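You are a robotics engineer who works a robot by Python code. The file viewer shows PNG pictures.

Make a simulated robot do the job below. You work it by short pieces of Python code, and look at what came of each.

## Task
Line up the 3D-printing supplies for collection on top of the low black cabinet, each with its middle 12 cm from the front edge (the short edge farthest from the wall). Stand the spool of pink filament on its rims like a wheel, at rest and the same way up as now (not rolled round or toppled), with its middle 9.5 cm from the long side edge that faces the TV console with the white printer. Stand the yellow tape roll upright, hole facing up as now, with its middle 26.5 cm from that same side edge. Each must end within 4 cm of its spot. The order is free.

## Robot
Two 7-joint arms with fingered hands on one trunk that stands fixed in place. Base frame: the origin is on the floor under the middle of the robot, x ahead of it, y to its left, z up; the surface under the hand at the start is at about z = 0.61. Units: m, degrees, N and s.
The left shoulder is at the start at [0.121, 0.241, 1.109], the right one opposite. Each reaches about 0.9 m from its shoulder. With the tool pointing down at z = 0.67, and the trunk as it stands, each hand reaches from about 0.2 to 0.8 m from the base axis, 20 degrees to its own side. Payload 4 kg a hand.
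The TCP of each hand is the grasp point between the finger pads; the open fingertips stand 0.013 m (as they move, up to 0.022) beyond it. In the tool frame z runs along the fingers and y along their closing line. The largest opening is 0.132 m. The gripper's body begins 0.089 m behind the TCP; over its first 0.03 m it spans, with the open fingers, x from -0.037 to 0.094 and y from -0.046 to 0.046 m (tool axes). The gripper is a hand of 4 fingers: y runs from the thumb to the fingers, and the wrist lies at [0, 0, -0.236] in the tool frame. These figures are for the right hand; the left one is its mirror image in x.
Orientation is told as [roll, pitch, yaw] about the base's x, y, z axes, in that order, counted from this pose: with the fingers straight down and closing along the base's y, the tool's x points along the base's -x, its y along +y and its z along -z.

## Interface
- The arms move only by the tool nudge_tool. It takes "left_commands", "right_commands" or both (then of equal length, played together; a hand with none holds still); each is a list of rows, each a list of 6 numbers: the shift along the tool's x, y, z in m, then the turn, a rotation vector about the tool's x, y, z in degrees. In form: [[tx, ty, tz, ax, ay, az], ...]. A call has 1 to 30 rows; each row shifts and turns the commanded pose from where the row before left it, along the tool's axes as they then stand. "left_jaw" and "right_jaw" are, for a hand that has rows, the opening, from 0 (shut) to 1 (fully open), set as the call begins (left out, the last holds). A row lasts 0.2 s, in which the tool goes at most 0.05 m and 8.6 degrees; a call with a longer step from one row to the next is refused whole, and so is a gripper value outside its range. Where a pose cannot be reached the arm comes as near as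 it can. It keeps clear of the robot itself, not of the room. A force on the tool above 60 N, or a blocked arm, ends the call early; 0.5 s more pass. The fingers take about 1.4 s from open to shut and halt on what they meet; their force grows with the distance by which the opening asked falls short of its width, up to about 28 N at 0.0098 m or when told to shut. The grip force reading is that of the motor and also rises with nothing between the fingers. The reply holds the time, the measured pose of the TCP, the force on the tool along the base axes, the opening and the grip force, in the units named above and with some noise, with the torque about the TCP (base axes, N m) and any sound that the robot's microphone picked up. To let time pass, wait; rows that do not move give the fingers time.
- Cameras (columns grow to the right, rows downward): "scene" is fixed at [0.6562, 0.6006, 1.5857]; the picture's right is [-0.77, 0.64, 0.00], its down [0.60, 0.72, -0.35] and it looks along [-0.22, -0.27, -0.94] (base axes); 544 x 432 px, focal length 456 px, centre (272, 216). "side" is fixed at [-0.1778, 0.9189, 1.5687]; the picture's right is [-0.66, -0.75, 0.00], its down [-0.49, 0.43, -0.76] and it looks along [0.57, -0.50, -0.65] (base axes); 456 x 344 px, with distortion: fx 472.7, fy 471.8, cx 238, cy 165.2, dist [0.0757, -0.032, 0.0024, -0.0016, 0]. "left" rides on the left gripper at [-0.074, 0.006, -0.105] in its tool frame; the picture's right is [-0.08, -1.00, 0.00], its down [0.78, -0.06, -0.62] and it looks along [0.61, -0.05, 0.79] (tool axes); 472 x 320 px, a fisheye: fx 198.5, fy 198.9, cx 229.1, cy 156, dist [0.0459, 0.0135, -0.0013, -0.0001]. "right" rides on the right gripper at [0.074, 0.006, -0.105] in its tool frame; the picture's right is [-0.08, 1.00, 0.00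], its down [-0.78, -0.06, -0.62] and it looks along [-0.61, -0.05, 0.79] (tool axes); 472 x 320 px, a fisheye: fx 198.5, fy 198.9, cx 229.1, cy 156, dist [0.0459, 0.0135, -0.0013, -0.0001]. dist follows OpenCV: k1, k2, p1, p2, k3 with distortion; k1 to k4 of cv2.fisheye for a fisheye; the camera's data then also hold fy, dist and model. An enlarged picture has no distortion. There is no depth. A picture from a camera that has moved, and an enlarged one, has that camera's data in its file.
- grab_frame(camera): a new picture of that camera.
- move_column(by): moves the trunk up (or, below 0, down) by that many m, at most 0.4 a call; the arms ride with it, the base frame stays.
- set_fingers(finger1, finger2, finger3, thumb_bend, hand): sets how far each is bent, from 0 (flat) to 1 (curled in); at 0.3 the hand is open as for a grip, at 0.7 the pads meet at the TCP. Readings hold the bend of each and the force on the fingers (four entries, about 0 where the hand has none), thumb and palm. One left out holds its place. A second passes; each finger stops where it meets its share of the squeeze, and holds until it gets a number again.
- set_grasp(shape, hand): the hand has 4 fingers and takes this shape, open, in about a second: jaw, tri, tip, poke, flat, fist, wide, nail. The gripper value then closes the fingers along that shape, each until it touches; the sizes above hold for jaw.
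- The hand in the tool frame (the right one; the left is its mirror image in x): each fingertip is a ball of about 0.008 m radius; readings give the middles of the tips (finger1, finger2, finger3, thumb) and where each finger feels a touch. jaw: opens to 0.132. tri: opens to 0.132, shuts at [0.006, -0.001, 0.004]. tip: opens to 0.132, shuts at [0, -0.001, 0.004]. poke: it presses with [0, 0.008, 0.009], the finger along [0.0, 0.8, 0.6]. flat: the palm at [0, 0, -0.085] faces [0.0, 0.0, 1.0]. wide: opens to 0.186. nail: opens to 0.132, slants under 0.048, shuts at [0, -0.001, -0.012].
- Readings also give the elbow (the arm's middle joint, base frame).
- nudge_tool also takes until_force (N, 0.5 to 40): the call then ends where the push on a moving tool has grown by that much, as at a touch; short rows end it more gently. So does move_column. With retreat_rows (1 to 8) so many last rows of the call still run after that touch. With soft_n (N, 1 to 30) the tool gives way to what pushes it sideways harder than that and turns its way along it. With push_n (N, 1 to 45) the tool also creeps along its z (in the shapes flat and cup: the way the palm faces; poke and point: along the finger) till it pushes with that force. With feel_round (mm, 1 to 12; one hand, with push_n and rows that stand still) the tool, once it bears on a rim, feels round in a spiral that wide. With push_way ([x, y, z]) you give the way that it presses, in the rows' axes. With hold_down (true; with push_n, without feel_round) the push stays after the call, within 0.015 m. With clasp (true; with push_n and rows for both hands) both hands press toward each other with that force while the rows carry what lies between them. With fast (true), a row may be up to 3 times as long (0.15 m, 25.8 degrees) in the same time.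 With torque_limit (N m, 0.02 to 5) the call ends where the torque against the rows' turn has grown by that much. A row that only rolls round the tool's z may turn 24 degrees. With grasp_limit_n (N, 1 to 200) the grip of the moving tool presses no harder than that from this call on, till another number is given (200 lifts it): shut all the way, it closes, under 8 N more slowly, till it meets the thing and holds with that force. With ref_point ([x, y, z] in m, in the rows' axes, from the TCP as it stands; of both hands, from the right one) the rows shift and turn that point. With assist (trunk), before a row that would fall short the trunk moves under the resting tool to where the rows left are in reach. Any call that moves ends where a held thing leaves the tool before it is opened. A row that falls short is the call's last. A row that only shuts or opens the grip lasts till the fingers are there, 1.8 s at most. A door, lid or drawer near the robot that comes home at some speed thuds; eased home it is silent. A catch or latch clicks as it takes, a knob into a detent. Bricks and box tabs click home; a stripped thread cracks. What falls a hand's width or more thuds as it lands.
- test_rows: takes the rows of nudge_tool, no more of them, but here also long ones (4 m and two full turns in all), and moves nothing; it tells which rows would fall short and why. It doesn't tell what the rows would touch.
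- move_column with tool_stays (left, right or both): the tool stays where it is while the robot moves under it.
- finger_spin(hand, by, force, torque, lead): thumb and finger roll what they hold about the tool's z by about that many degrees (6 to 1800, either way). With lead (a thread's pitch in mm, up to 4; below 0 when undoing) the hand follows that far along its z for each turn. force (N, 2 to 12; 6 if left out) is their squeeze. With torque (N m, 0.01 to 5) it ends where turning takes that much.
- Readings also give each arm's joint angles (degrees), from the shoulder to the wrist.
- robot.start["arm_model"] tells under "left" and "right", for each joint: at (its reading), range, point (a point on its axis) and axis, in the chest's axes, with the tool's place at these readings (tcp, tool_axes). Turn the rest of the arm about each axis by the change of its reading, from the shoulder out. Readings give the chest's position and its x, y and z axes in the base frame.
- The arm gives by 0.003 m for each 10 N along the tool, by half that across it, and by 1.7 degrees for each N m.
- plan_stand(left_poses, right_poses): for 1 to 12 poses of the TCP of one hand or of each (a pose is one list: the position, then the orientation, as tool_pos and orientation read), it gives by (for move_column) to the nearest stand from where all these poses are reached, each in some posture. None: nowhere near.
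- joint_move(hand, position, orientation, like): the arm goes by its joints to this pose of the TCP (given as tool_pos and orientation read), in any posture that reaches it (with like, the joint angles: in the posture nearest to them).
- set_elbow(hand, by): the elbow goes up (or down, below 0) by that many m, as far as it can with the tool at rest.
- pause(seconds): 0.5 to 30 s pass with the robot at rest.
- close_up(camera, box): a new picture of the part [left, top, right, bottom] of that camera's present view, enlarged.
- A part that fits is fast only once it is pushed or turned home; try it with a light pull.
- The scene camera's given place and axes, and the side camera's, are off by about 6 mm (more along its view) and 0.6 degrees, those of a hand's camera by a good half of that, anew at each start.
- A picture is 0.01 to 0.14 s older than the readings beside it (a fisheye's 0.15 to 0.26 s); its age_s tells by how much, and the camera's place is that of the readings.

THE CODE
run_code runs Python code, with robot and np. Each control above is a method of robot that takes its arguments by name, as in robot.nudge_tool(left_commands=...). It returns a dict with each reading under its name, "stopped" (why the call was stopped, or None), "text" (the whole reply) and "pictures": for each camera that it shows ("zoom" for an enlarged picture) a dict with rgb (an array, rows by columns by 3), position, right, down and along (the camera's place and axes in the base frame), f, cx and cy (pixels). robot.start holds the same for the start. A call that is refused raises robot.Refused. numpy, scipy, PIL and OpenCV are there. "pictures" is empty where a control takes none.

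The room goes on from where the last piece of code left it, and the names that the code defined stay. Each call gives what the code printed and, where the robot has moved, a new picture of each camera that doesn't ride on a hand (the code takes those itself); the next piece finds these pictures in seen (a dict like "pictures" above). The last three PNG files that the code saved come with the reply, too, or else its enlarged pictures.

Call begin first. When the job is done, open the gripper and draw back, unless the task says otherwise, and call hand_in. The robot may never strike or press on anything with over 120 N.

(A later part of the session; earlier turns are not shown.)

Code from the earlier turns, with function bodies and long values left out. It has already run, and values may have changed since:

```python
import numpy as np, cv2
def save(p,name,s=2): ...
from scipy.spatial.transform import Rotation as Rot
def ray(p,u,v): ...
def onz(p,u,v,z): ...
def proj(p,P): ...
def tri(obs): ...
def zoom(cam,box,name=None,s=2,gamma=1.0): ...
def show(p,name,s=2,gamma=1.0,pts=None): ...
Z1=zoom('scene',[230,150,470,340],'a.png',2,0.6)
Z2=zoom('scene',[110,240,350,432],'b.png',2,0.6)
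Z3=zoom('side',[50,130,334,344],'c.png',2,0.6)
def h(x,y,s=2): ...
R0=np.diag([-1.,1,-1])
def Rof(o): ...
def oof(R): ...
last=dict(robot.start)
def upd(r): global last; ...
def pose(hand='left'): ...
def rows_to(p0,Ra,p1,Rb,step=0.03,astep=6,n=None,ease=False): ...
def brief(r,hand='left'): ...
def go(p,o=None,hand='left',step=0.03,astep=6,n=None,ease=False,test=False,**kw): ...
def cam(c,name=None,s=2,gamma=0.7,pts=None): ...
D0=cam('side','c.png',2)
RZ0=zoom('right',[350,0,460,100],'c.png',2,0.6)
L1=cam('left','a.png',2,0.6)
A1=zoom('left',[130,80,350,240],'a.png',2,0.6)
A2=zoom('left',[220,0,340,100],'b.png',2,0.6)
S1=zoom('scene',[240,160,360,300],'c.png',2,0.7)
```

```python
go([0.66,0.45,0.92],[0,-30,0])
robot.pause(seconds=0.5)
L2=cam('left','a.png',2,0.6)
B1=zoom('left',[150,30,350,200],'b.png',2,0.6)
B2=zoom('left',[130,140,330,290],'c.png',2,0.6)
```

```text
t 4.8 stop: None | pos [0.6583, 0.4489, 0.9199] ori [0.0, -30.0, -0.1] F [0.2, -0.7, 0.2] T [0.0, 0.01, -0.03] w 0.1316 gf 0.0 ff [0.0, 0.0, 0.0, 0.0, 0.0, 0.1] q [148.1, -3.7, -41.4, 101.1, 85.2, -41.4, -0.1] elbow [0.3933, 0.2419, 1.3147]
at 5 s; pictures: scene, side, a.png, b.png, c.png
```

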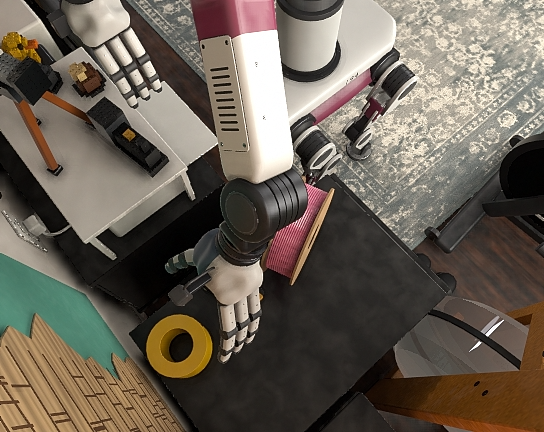

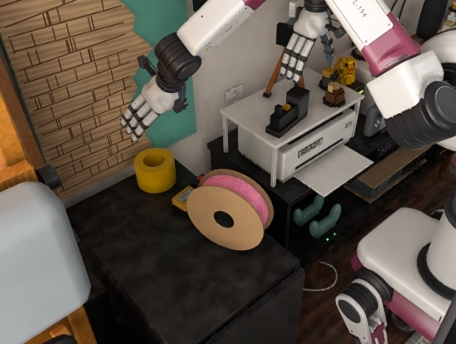

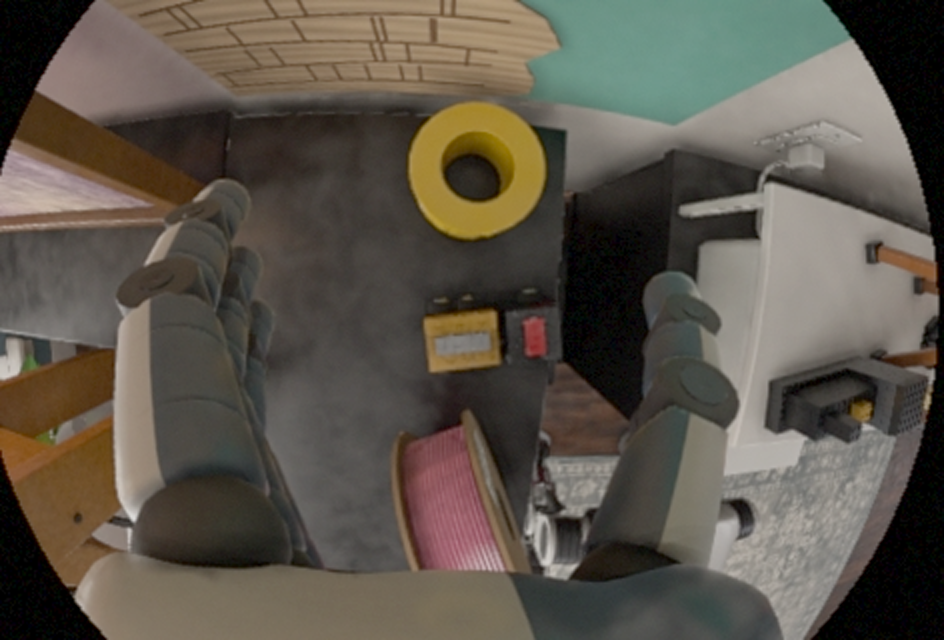

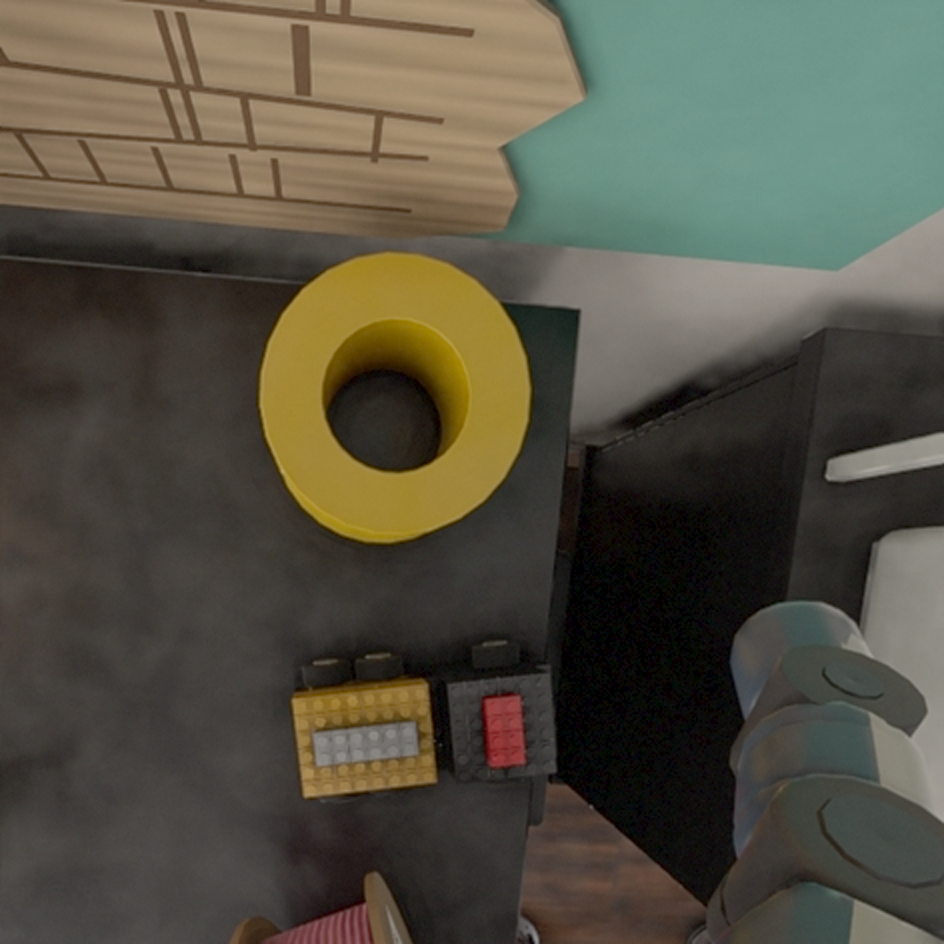

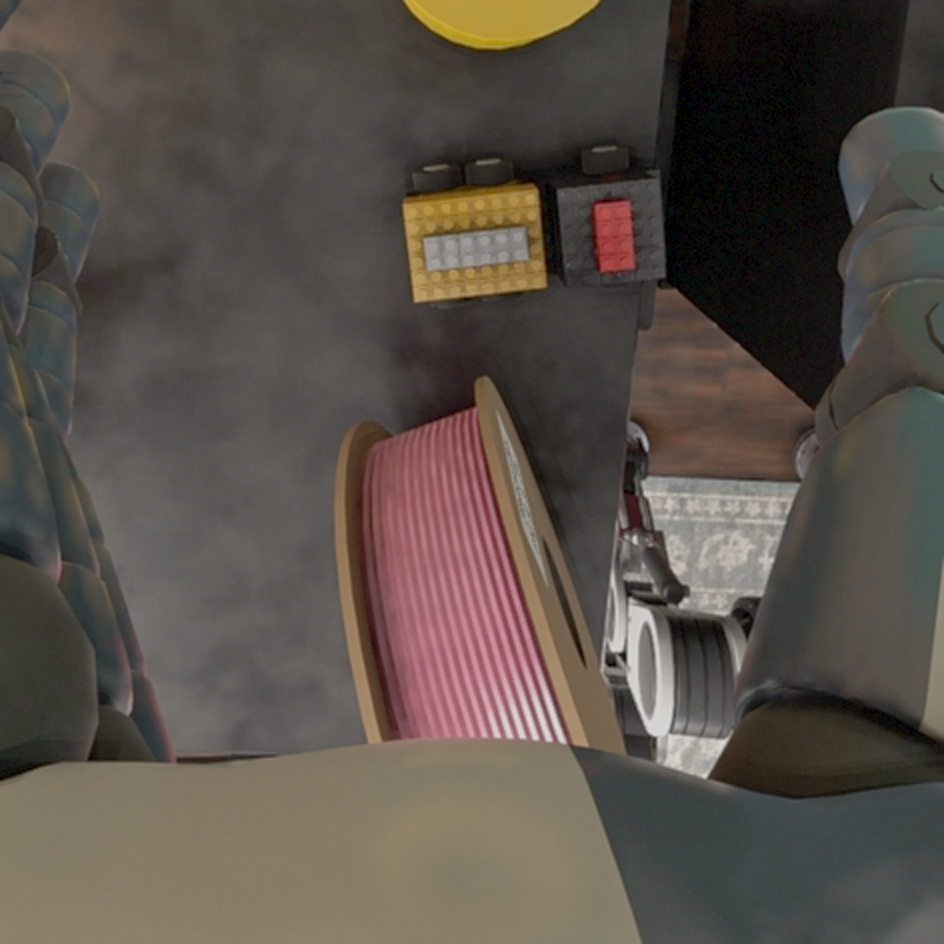

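```python
print('BR',tri([(A2,*h(720,78)),(B1,*h(579,310))]), tri([(A2,*h(720,78)),(B1,*h(579,310)),(Z2,*h(90,420))]))
print('truck corner',tri([(A2,*h(498,638)),(B1,*h(427,679))]),tri([(A2,*h(498,638)),(B1,*h(427,679)),(Z2,*h(507,243))]))
print('FR',tri([(RZ0,*h(440,112)),(Z1,*h(444,111))]), onz(RZ0,*h(440,112),0.61))
print('FL',tri([(A1,*h(92,694)),(Z1,*h(983,658))]))
for z in (0.61,0.615,0.62):
    print(z,'BR',onz(A2,*h(720,78),z),onz(B1,*h(579,310),z),'FL',onz(A1,*h(92,694),z),'front',onz(A1,*h(670,722),z),'left',onz(A1,*h(93,10),z),'right',onz(A1,*h(793,20),z),onz(A1,*h(765,235),z),onz(B2,*h(628,420),z),onz(B1,*h(522,900),z))
from scipy.optimize import least_squares
def raycirc(obs,C,n,r):
    out=[]
    for p,u,v in obs:
        o,d=ray(p,u,v); t=((C-o)@n)/(d@n); X=o+d*t
        out.append(np.linalg.norm(X-C)-r)
    return out
outer=[(B1,*h(*q)) for q in [(260,390),(400,252),(531,395),(300,291),(490,291),(490,495),(400,533),(283,470)]]+[(A2,*h(*q)) for q in [(285,80),(305,180),(370,270),(500,315),(620,270),(690,178),(712,70)]]
inner=[(B1,*h(*q)) for q in [(323,395),(398,319),(470,395),(395,472)]]+[(A2,*h(*q)) for q in [(383,75),(500,207),(618,75),(420,175),(575,175)]]
bot=[(A2,*h(*q)) for q in [(231,280),(250,365),(300,435),(400,470),(470,452)]]+[(B1,*h(*q)) for q in [(385,544),(335,532)]]
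botin=[(B1,*h(*q)) for q in [(385,370),(441,425),(330,410)]]
nz=np.array([0,0,1.])
f=lambda x: raycirc(outer,np.array([x[0],x[1],x[2]]),nz,x[3])+raycirc(inner,np.array([x[0],x[1],x[2]]),nz,x[4])+raycirc(bot,np.array([x[0],x[1],x[5]]),nz,x[3])+raycirc(botin,np.array([x[0],x[1],x[5]]),nz,x[4])
s=least_squares(f,[0.745,0.42,0.69,0.055,0.028,0.61]); print('tape',s.x,np.abs(s.fun).max())
print('wall',tri([(B1,*h(584,97)),(Z2,*h(15,508))]), tri([(B1,*h(584,97)),(D0,*h(298,246))]))
```

```text
BR (array([0.8096, 0.3377, 0.6561]), [np.float64(0.0007343416781004175), np.float64(0.0007343416781005494)]) (array([0.8113, 0.3396, 0.6541]), [np.float64(0.0033839267856912527), np.float64(0.001871353280924339), np.float64(0.005229231910667518)])
truck corner (array([0.6254, 0.404 , 0.6955]), [np.float64(0.0013561786953456153), np.float64(0.0013561786953456764)]) (array([0.6251, 0.4062, 0.6962]), [np.float64(0.003097256765065264), np.float64(0.0012187887501027628), np.float64(0.0037736120720261394)])
FR (array([0.2721, 0.3372, 0.6413]), [np.float64(0.0032540043484555027), np.float64(0.0032540043484555856)]) [0.2628 0.356  0.61  ]
FL (array([0.267 , 0.7001, 0.6407]), [np.float64(0.0013012670115369114), np.float64(0.0013012670115368388)])
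0.61 BR [0.8469 0.314  0.61  ] [0.8261 0.3246 0.61  ] FL [0.2527 0.7123 0.61  ] front [0.2496 0.3361 0.61  ] left [0.6593 0.7128 0.61  ] right [0.6864 0.3129 0.61  ] [0.5648 0.3134 0.61  ] [0.4699 0.3244 0.61  ] [0.4805 0.3232 0.61  ]
0.615 BR [0.8429 0.3165 0.615 ] [0.8244 0.3261 0.615 ] FL [0.2552 0.7103 0.615 ] front [0.2522 0.3384 0.615 ] left [0.6574 0.7109 0.615 ] right [0.6841 0.3154 0.615 ] [0.5639 0.3159 0.615 ] [0.4722 0.3259 0.615 ] [0.4827 0.3247 0.615 ]
0.62 BR [0.8388 0.319  0.62  ] [0.8226 0.3276 0.62  ] FL [0.2578 0.7084 0.62  ] front [0.2548 0.3406 0.62  ] left [0.6554 0.7089 0.62  ] right [0.6818 0.3179 0.62  ] [0.5629 0.3184 0.62  ] [0.4745 0.3274 0.62  ] [0.4849 0.3262 0.62  ]
tape [0.7447 0.431  0.7299 0.0551 0.0299 0.6544] 0.001097716908690989
wall (array([0.8316, 0.3843, 0.7791]), [np.float64(0.003482357852713495), np.float64(0.003482357852713556)]) (array([0.838 , 0.3716, 0.7637]), [np.float64(0.0057072503349326845), np.float64(0.0057072503349326845)])
at 5 s; pictures: none, as the robot has not moved
```

```python
go([0.55,0.42,0.96],[0,-25,0])
go([0.36,0.33,0.96],[0,-15,0])
robot.pause(seconds=0.5)
L3=cam('left','a.png',2,0.6)
C1=zoom('left',[130,20,330,220],'b.png',2,0.6)
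```

```text
t 7.1 stop: None | pos [0.5516, 0.4199, 0.9588] ori [0.0, -25.1, 0.2] F [0.0, 0.0, -0.3] T [0.01, -0.02, 0.01] w 0.1316 gf 0.0 ff [0.1, 0.0, 0.1, 0.1, 0.1, 0.0] q [161.3, -11.6, -44.9, 121.1, 79.5, -44.1, -3.1] elbow [0.3418, 0.1922, 1.3665]
t 8.3 stop: None | pos [0.4719, 0.382, 0.9589] ori [-0.1, -20.7, 0.0] F [-0.1, -0.5, -0.1] T [0.0, -0.01, 0.07] w 0.1316 gf 0.1 ff [0.1, 0.1, 0.0, 0.0, 0.0, 0.0] q [169.7, -17.1, -43.7, 135.2, 75.6, -42.7, -4.7] elbow [0.2962, 0.1579, 1.3905]
    left hand out of reach, approached as far as the arm can: row 4 (row 4: the arm would meet the robot's body; short by 0.017 m and 1.0 degrees)
at 9 s; pictures: scene, side, a.png, b.png
```

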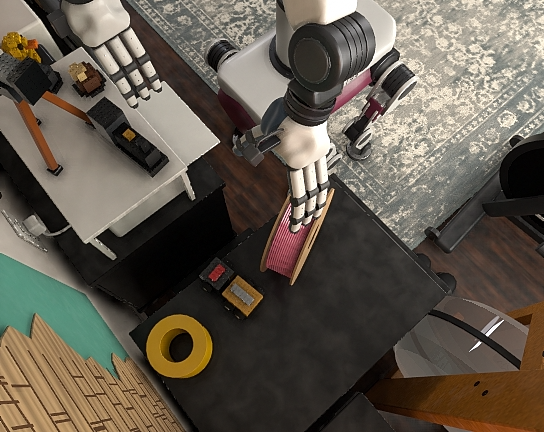

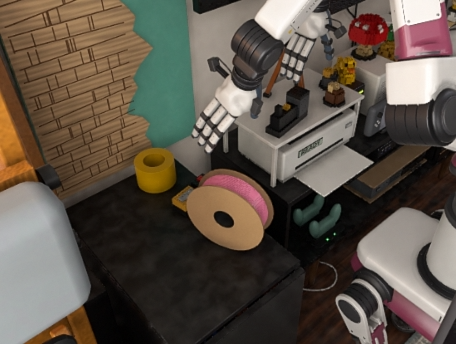

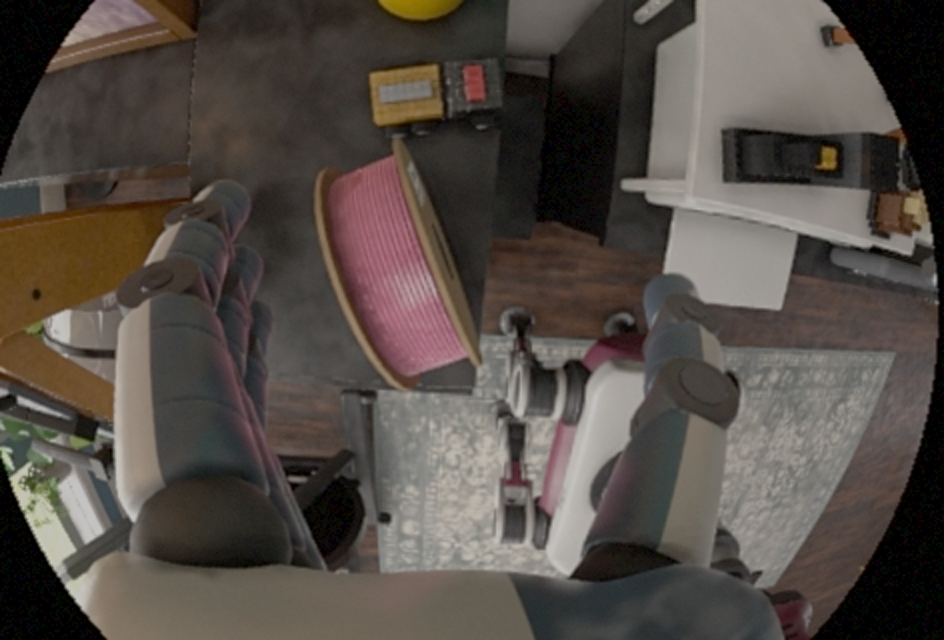

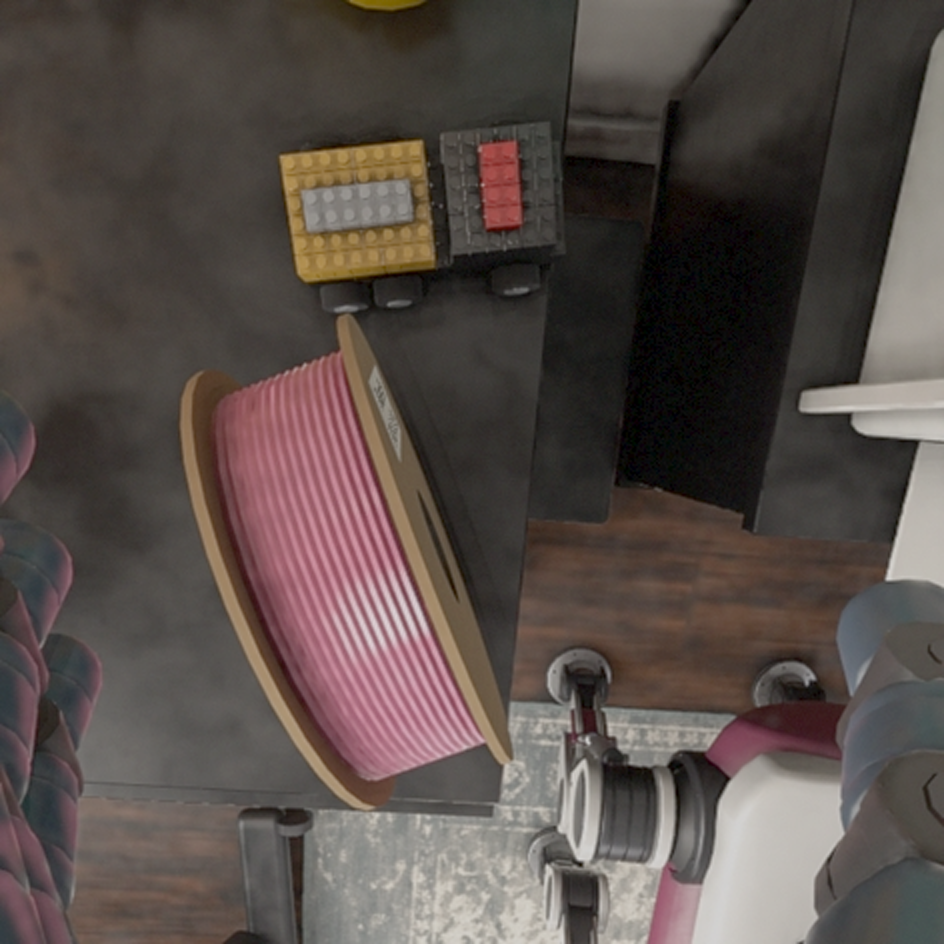

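```python
from scipy.spatial import cKDTree
def circ(C,n,r,N=720):
    n=np.array(n,float); a=np.cross(n,[0,0,1.]) if abs(n[2])<.9 else np.array([1.,0,0]); a/=np.linalg.norm(a); b=np.cross(n,a)
    t=np.linspace(0,2*np.pi,N,endpoint=False); return np.array(C)+r*(np.outer(np.cos(t),a)+np.outer(np.sin(t),b))
def spool_pts(x,N=720,inner=True):
    C=np.array(x[:3]); n=np.array([-np.sin(np.radians(x[3])),np.cos(np.radians(x[3])),0])
    L=[circ(C+n*s*x[5],n,x[4],N) for s in (1,-1)]
    if inner: L+=[circ(C+n*s*(x[5]-0.004),n,x[4],N) for s in (1,-1)]
    return np.vstack(L)
print('hole+',tri([(A1,*h(595,496)),(Z3,*h(556,292)),(Z1,*h(378,396))]))
print('hole-',tri([(RZ0,*h(507,641)),(C1,*h(439,545)),(B2,*h(565,600))]))
obs=[]
# (picture, point, side, face) face 1 = outer face
for q in [(508,310),(515,365),(545,470),(600,600),(660,693),(700,731)]: obs.append((A1,h(*q),1,1))
for q in [(341,660),(352,590),(420,447),(560,325),(400,812),(500,853),(620,822),(770,690),(843,540)]: obs.append((RZ0,h(*q),-1,1))
for q in [(181,420),(190,490),(225,605),(280,720),(340,795)]: obs.append((C1,h(*q),1,1))
for q in [(356,322),(512,750)]: obs.append((C1,h(*q),-1,1))
for q in [(335,510),(342,610),(362,720),(345,440)]: obs.append((B2,h(*q),1,1))
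def res(x):
    C=np.array(x[:3]); n=np.array([-np.sin(np.radians(x[3])),np.cos(np.radians(x[3])),0]); out=[]
    for p,q,sd,fc in obs:
        P=proj(p,circ(C+n*sd*x[5],n,x[4],3000)); out.append(np.min(np.linalg.norm(P-q,axis=1)))
    for p,q,sd in [(A1,h(595,496),1),(RZ0,h(507,641),-1),(C1,h(439,545),-1),(B2,h(565,600),-1)]:
        out+=list(proj(p,C+n*sd*x[5])[0]-q)
    return out
s=least_squares(res,[0.425,0.41,0.75,20,0.1,0.033],x_scale=[.01,.01,.01,1,.01,.01],diff_step=1e-4); print(s.x,np.round(s.fun,1))
sp0=s.x
show(C1,'a.png',2,0.6,spool_pts(sp0,120,False)); show(A1,'b.png',2,0.6,spool_pts(sp0,120,False)); show(RZ0,'c.png',2,0.6,spool_pts(sp0,120,False))
print('FR',tri([(RZ0,*h(440,112)),(C1,*h(498,802))]))
print('truck corner',tri([(A2,*h(498,638)),(B1,*h(427,679)),(C1,*h(423,140))]))
for z in (0.64,0.645,0.65,0.655):
    print(z,'FR',onz(C1,*h(498,802),z),'front',onz(C1,*h(90,784),z),onz(A1,*h(670,722),z),'FL',onz(A1,*h(92,694),z),'right',onz(C1,*h(575,20),z),onz(C1,*h(526,530),z),onz(A1,*h(793,20),z),onz(A1,*h(765,235),z),onz(B2,*h(628,420),z))
```

```text
hole+ (array([0.4206, 0.4402, 0.7379]), [np.float64(0.00191679302531906), np.float64(0.005820885794476169), np.float64(0.005272569277820351)])
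hole- (array([0.452 , 0.3849, 0.7476]), [np.float64(0.002629477877459683), np.float64(0.0012567351692477837), np.float64(0.003397080710673448)])
[ 0.4381  0.4139  0.7465 24.7528  0.0991  0.0349] [ 2.2  1.6  0.4  0.6  0.8  3.5  0.8  0.2  0.3  1.1  1.2  2.8  0.5  2.5
  2.3  0.4  0.6  0.2  0.5  0.1  0.1  1.9  0.5  1.6  2.7  0.1 -3.1  0.6
 -0.3 -0.9  3.2  0.5  4.1 -5.5]
FR (array([0.274 , 0.3355, 0.6447]), [np.float64(0.00285452507295885), np.float64(0.0028545250729588687)])
truck corner (array([0.6257, 0.4036, 0.6952]), [np.float64(0.001219597249871701), np.float64(0.0016141626171176813), np.float64(0.0008564478882947821)])
0.64 FR [0.2683 0.3352 0.64  ] front [0.2669 0.6015 0.64  ] [0.2652 0.3496 0.64  ] FL [0.2681 0.7006 0.64  ] right [0.7008 0.3331 0.64  ] [0.4492 0.3336 0.64  ] [0.6727 0.3279 0.64  ] [0.5592 0.3284 0.64  ] [0.4837 0.3334 0.64  ]
0.645 FR [0.271  0.3358 0.645 ] front [0.2696 0.5991 0.645 ] [0.2678 0.3519 0.645 ] FL [0.2706 0.6986 0.645 ] right [0.6986 0.3337 0.645 ] [0.4498 0.3342 0.645 ] [0.6704 0.3304 0.645 ] [0.5583 0.3309 0.645 ] [0.486  0.3349 0.645 ]
0.65 FR [0.2736 0.3364 0.65  ] front [0.2723 0.5967 0.65  ] [0.2703 0.3541 0.65  ] FL [0.2732 0.6967 0.65  ] right [0.6964 0.3343 0.65  ] [0.4505 0.3348 0.65  ] [0.6681 0.333  0.65  ] [0.5574 0.3335 0.65  ] [0.4884 0.3364 0.65  ]
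0.655 FR [0.2763 0.3369 0.655 ] front [0.275  0.5943 0.655 ] [0.2729 0.3564 0.655 ] FL [0.2757 0.6948 0.655 ] right [0.6942 0.3349 0.655 ] [0.4511 0.3354 0.655 ] [0.6658 0.3355 0.655 ] [0.5565 0.336  0.655 ] [0.4907 0.3379 0.655 ]
at 9 s; pictures: a.png, b.png, c.png
```

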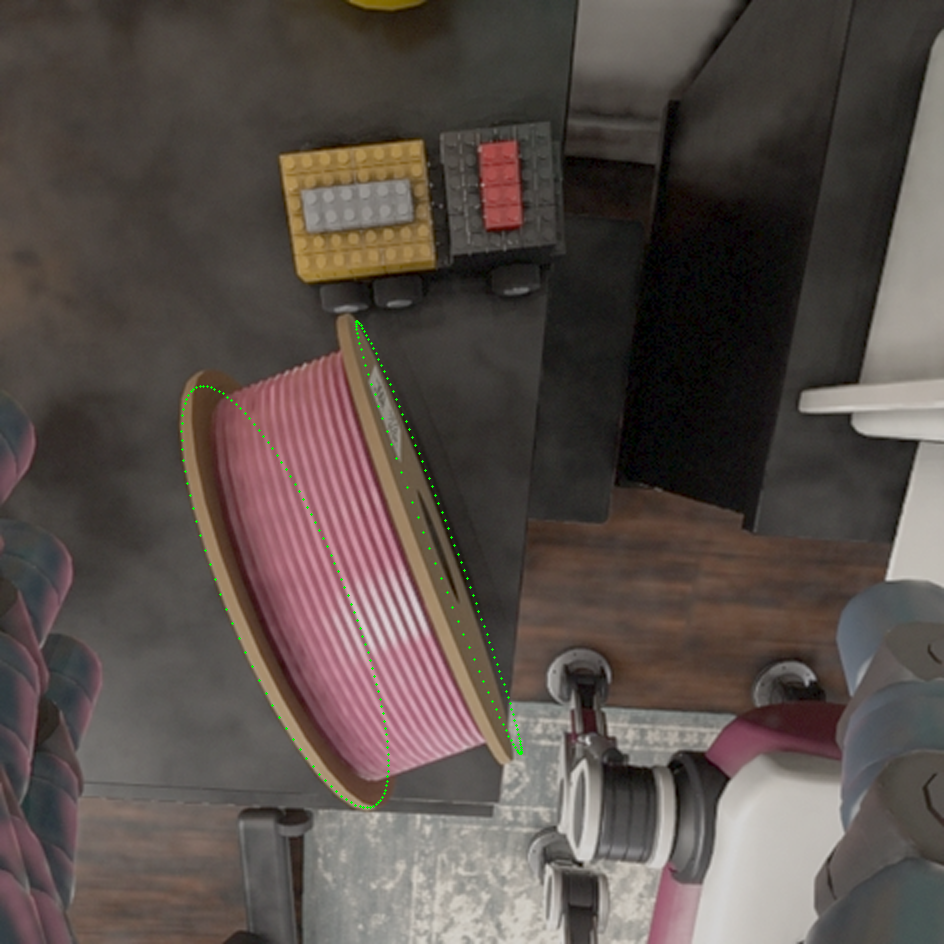

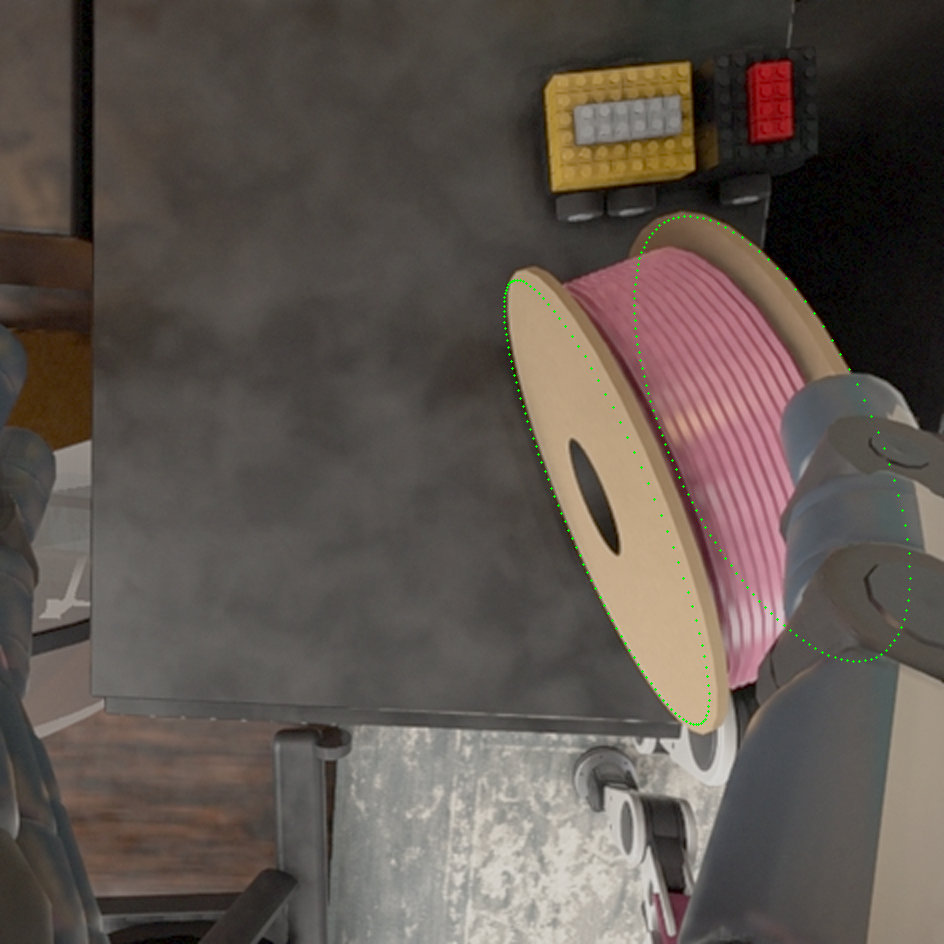

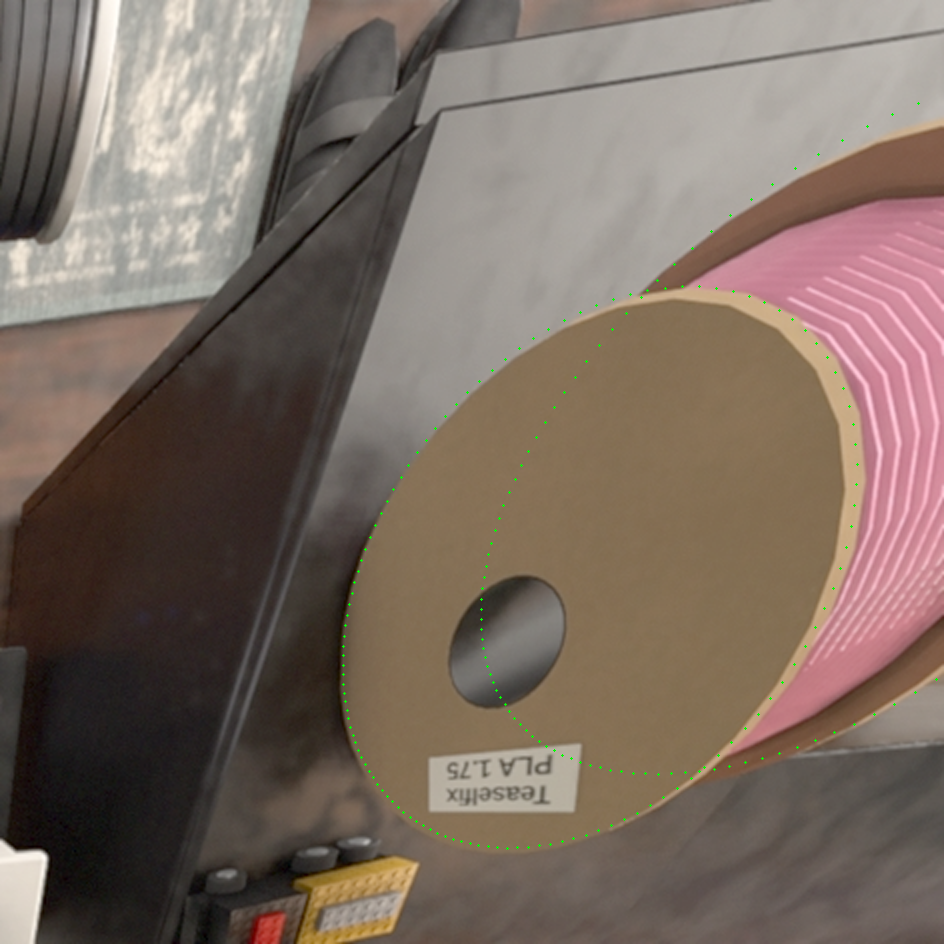

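```python
def path_rows(wps,hand='left',step=0.03,astep=6):
    p,R=pose(hand); rows=[]
    for q,o in wps:
        Rb=R if o is None else Rof(o); rows+=rows_to(p,R,q,Rb,step,astep); p,R=np.array(q,float),Rb
    return rows
def testp(wps,hand='left'):
    rows=path_rows(wps,hand,step=10,astep=360); print(robot.test_rows(**{hand+'_commands':rows})['text'])
testp([([0.439,0.414,0.90],[0,0,24.8]),([0.439,0.414,0.805],None),([0.439,0.414,0.82],None),([0.392,0.43,0.82],None),([0.392,0.43,0.80],None),([0.392,0.43,0.92],None)])
```

```text
every row is in reach
left fingertips at the last pose, as now bent (base frame): [[0.38, 0.506, 0.916], [0.359, 0.497, 0.916], [0.338, 0.487, 0.916], [0.423, 0.361, 0.917]]
at 9 s; pictures: scene, side
```

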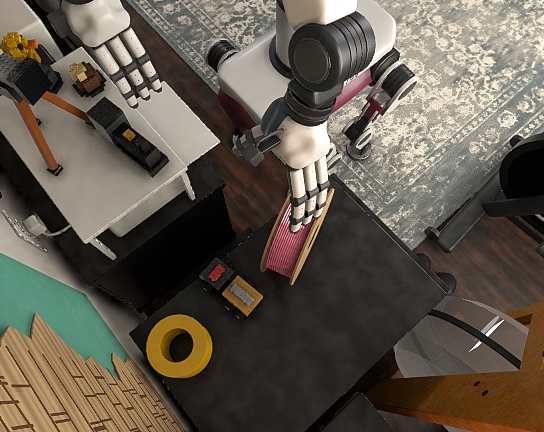

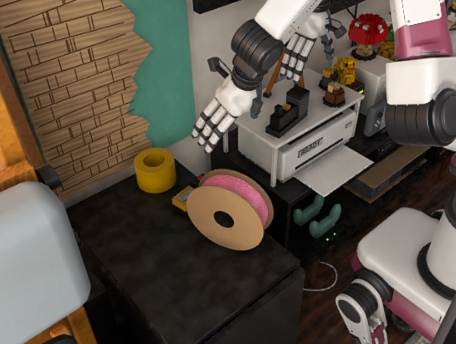

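```python
go([0.439,0.414,0.90],[0,0,24.8],step=0.02,astep=4)
go([0.439,0.414,0.885],[0,0,24.8],step=0.02,astep=4)
robot.pause(seconds=0.5)
L4=cam('left','a.png',2,0.6,spool_pts(sp0,120,False))
D1=zoom('left',[130,0,330,220],'b.png',2,0.6)
show(D1,'b.png',2,0.6,spool_pts(sp0,120,False))
```

```text
t 11.1 stop: None | pos [0.437, 0.4146, 0.9006] ori [0.1, 0.1, 25.0] F [0.7, 0.3, 0.7] T [0.02, 0.0, 0.0] w 0.1316 gf 0.1 ff [0.0, 0.0, 0.0, 0.0, 0.0, 0.1] q [152.1, -16.2, -49.7, 125.0, 59.8, -50.2, 33.4] elbow [0.378, 0.17, 1.3264]
t 11.7 stop: None | pos [0.4393, 0.4131, 0.886] ori [-0.3, -0.1, 24.8] F [0.0, 0.3, -0.1] T [-0.02, -0.01, 0.02] w 0.1316 gf 0.1 ff [0.0, 0.0, 0.1, 0.0, 0.0, 0.0] q [151.1, -14.8, -48.0, 125.2, 61.9, -48.0, 32.0] elbow [0.3766, 0.1761, 1.328]
at 12 s; pictures: scene, side, a.png, b.png
```

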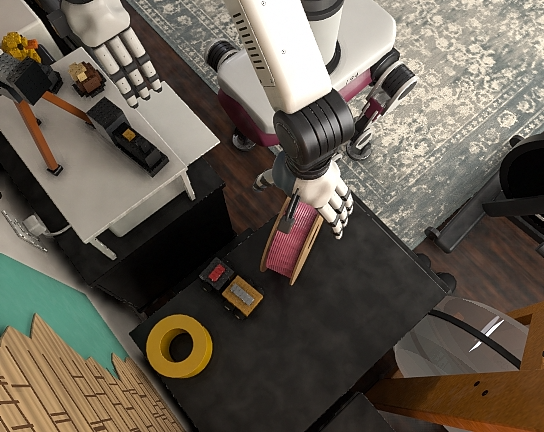

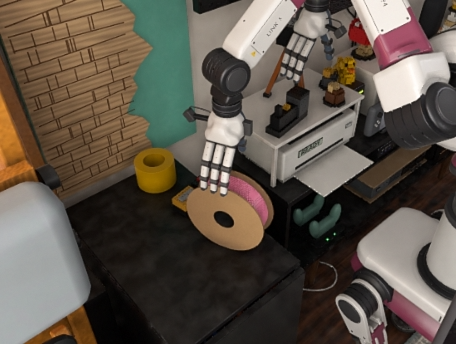

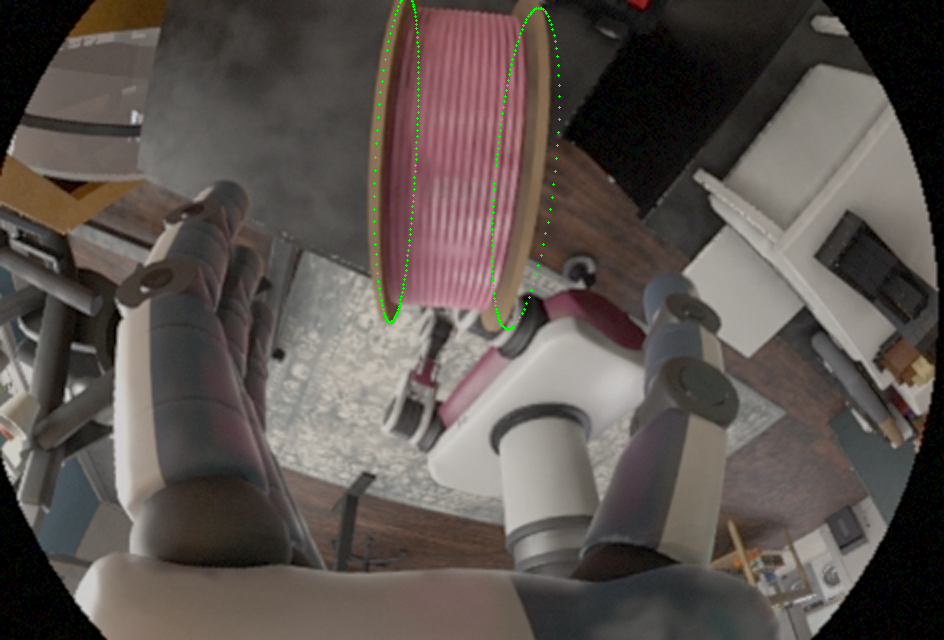

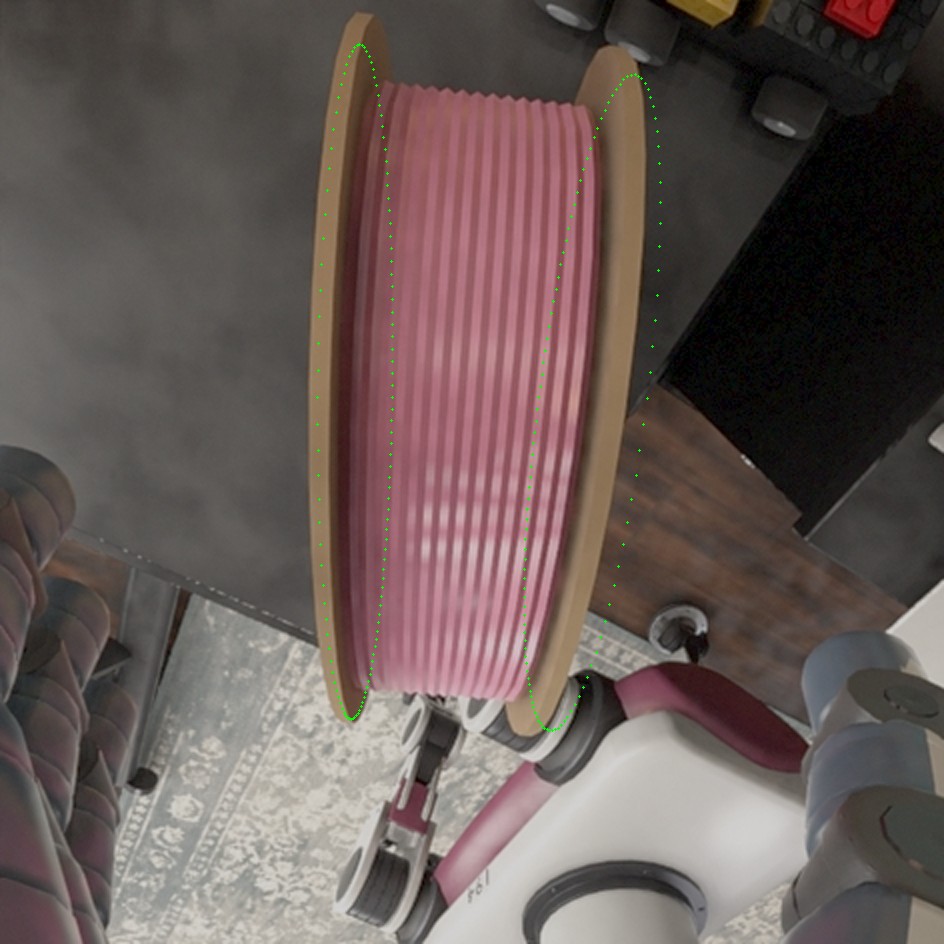

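```python
obs2=[o for o in obs if o[0] is not RZ0]
for q in [(352,16),(322,150),(309,400),(315,620),(335,712)]: obs2.append((D1,h(*q),1,1))
for q in [(622,48),(645,150),(632,380),(592,600),(555,715)]: obs2.append((D1,h(*q),-1,1))
for q in [(192,374),(368,808)]: obs2.append((C1,h(*q),1,1))
for q in [(520,270),(718,660),(660,460),(590,345)]: obs2.append((A1,h(*q),1,1))
def res2(x):
    C=np.array(x[:3]); n=np.array([-np.sin(np.radians(x[3])),np.cos(np.radians(x[3])),0]); out=[]
    for p,q,sd,fc in obs2:
        P=proj(p,circ(C+n*sd*x[5],n,x[4],6000)); out.append(np.min(np.linalg.norm(P-q,axis=1)))
    for p,q,sd in [(A1,h(595,496),1),(C1,h(439,545),-1),(B2,h(565,600),-1)]:
        out+=list(proj(p,C+n*sd*x[5])[0]-q)
    return out
s=least_squares(res2,sp0,x_scale=[.01,.01,.01,1,.01,.01],diff_step=1e-4,loss='soft_l1'); print(s.x,np.round(s.fun,1))
sp1=s.x
show(D1,'b.png',2,0.6,spool_pts(sp1,120,False))
r=upd(robot.pause(seconds=0.5)); brief(r)
```

```text
[ 0.4391  0.417   0.752  24.518   0.1008  0.0316] [ 1.2  0.2  1.   1.7  0.   0.5  3.7  3.6  2.8  2.   2.5  4.1  1.6  0.9
  0.2  0.5  1.7  2.9  3.2  3.5  4.1  1.4  0.4  0.3  0.1  1.4  1.6  0.4
  2.1  1.1  1.6  4.9  0.2 -1.1 -1.  -3.4  1.6 -1.5 -0.9]
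t 12.7 stop: None | pos [0.4395, 0.4133, 0.8859] ori [-0.3, -0.1, 24.8] F [-0.1, -0.1, 0.2] T [0.02, 0.01, 0.01] w 0.1316 gf 0.1 ff [0.0, 0.0, 0.0, 0.1, 0.1, 0.0] q [151.1, -14.8, -48.0, 125.2, 62.0, -48.0, 32.0] elbow [0.3766, 0.1761, 1.328]
at 13 s; pictures: scene, side, b.png
```

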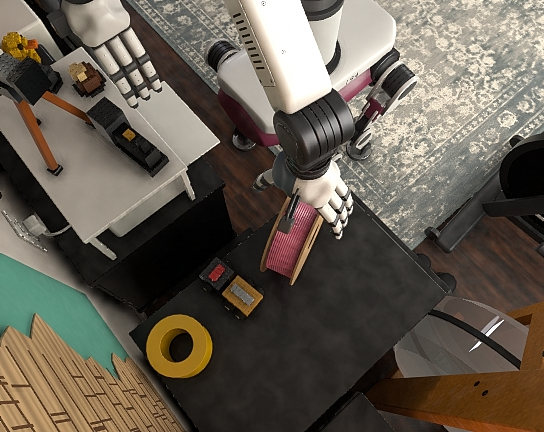

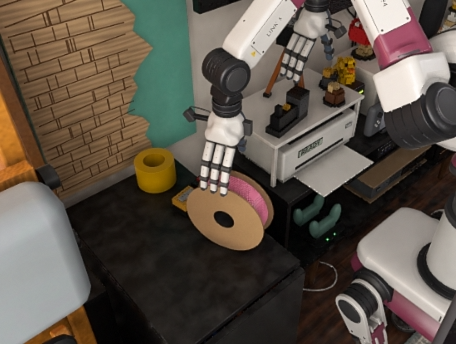

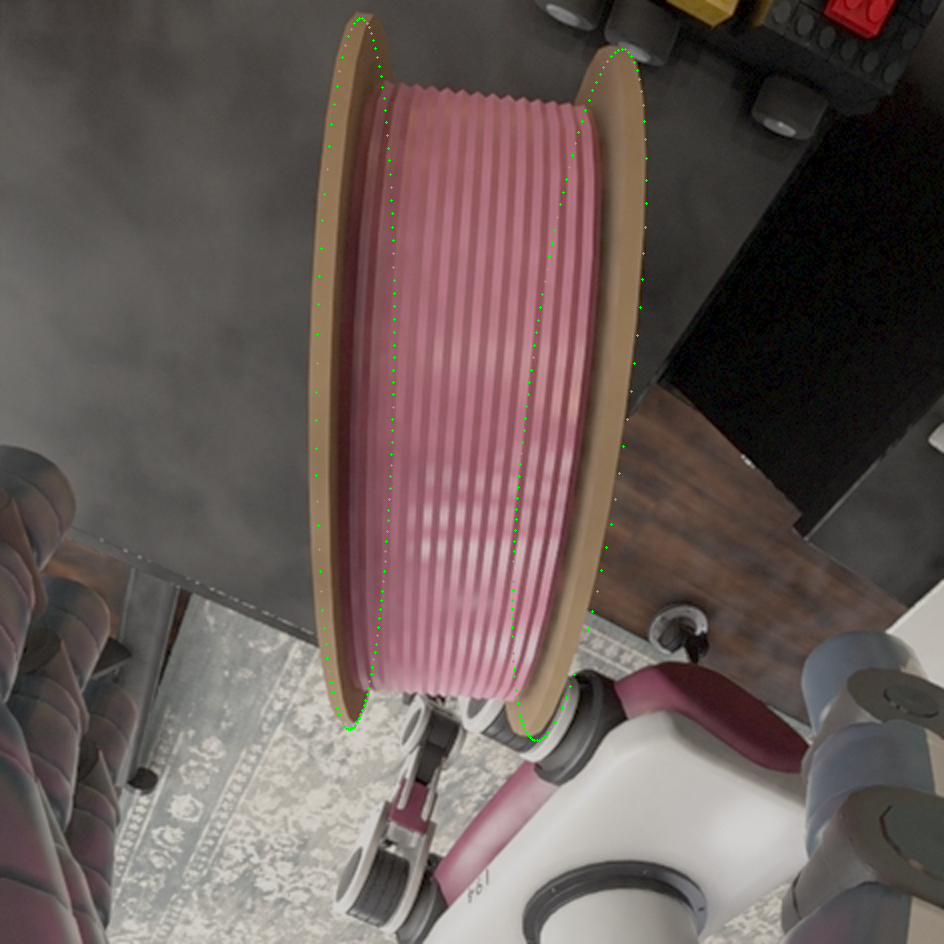

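```python
go([0.439,0.4175,0.875],[0,0,24.2],step=0.01)
go([0.439,0.4175,0.808],[0,0,24.2],step=0.008,until_force=3)
r=upd(robot.nudge_tool(left_commands=[[0]*6]*3,left_jaw=0.65)); brief(r); print(r['left_fingertips'])
E1=cam('left','a.png',2,0.6,spool_pts(sp1,120,False))
zoom('side',[160,110,310,260],'b.png',2,0.7);
```

```text
t 13.6 stop: None | pos [0.438, 0.4175, 0.8753] ori [0.0, 0.0, 24.4] F [-0.5, 0.1, 0.2] T [0.0, 0.02, 0.01] w 0.1316 gf 0.0 ff [0.1, 0.1, 0.1, 0.0, 0.0, 0.0] q [149.9, -13.6, -47.2, 124.8, 62.8, -46.3, 30.8] elbow [0.3859, 0.1798, 1.3194]
t 16.7 stop: None | pos [0.44, 0.4183, 0.8064] ori [0.1, 0.1, 24.0] F [0.8, 0.1, 0.1] T [0.01, -0.02, -0.02] w 0.1316 gf 0.0 ff [0.1, 0.0, 0.0, 0.0, 0.0, 0.1] q [144.6, -7.3, -40.9, 124.0, 71.6, -37.5, 23.6] elbow [0.4149, 0.2165, 1.2925]
t 18.5 stop: None | pos [0.4399, 0.4182, 0.8063] ori [0.2, 0.1, 24.0] F [0.8, -1.3, -0.1] T [-0.03, 0.01, 0.01] w 0.0856 gf 0.0 ff [0.0, 0.0, 0.0, 0.0, 0.0, 0.0] q [144.6, -7.3, -40.8, 124.0, 71.7, -37.4, 23.6] elbow [0.4149, 0.2165, 1.2925]
[[-0.0234, 0.0501, 0.0049], [0.0001, 0.0501, 0.0052], [0.0236, 0.0499, 0.0057], [0.0002, -0.0516, 0.0036]]
at 19 s; pictures: scene, side, a.png, b.png
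```

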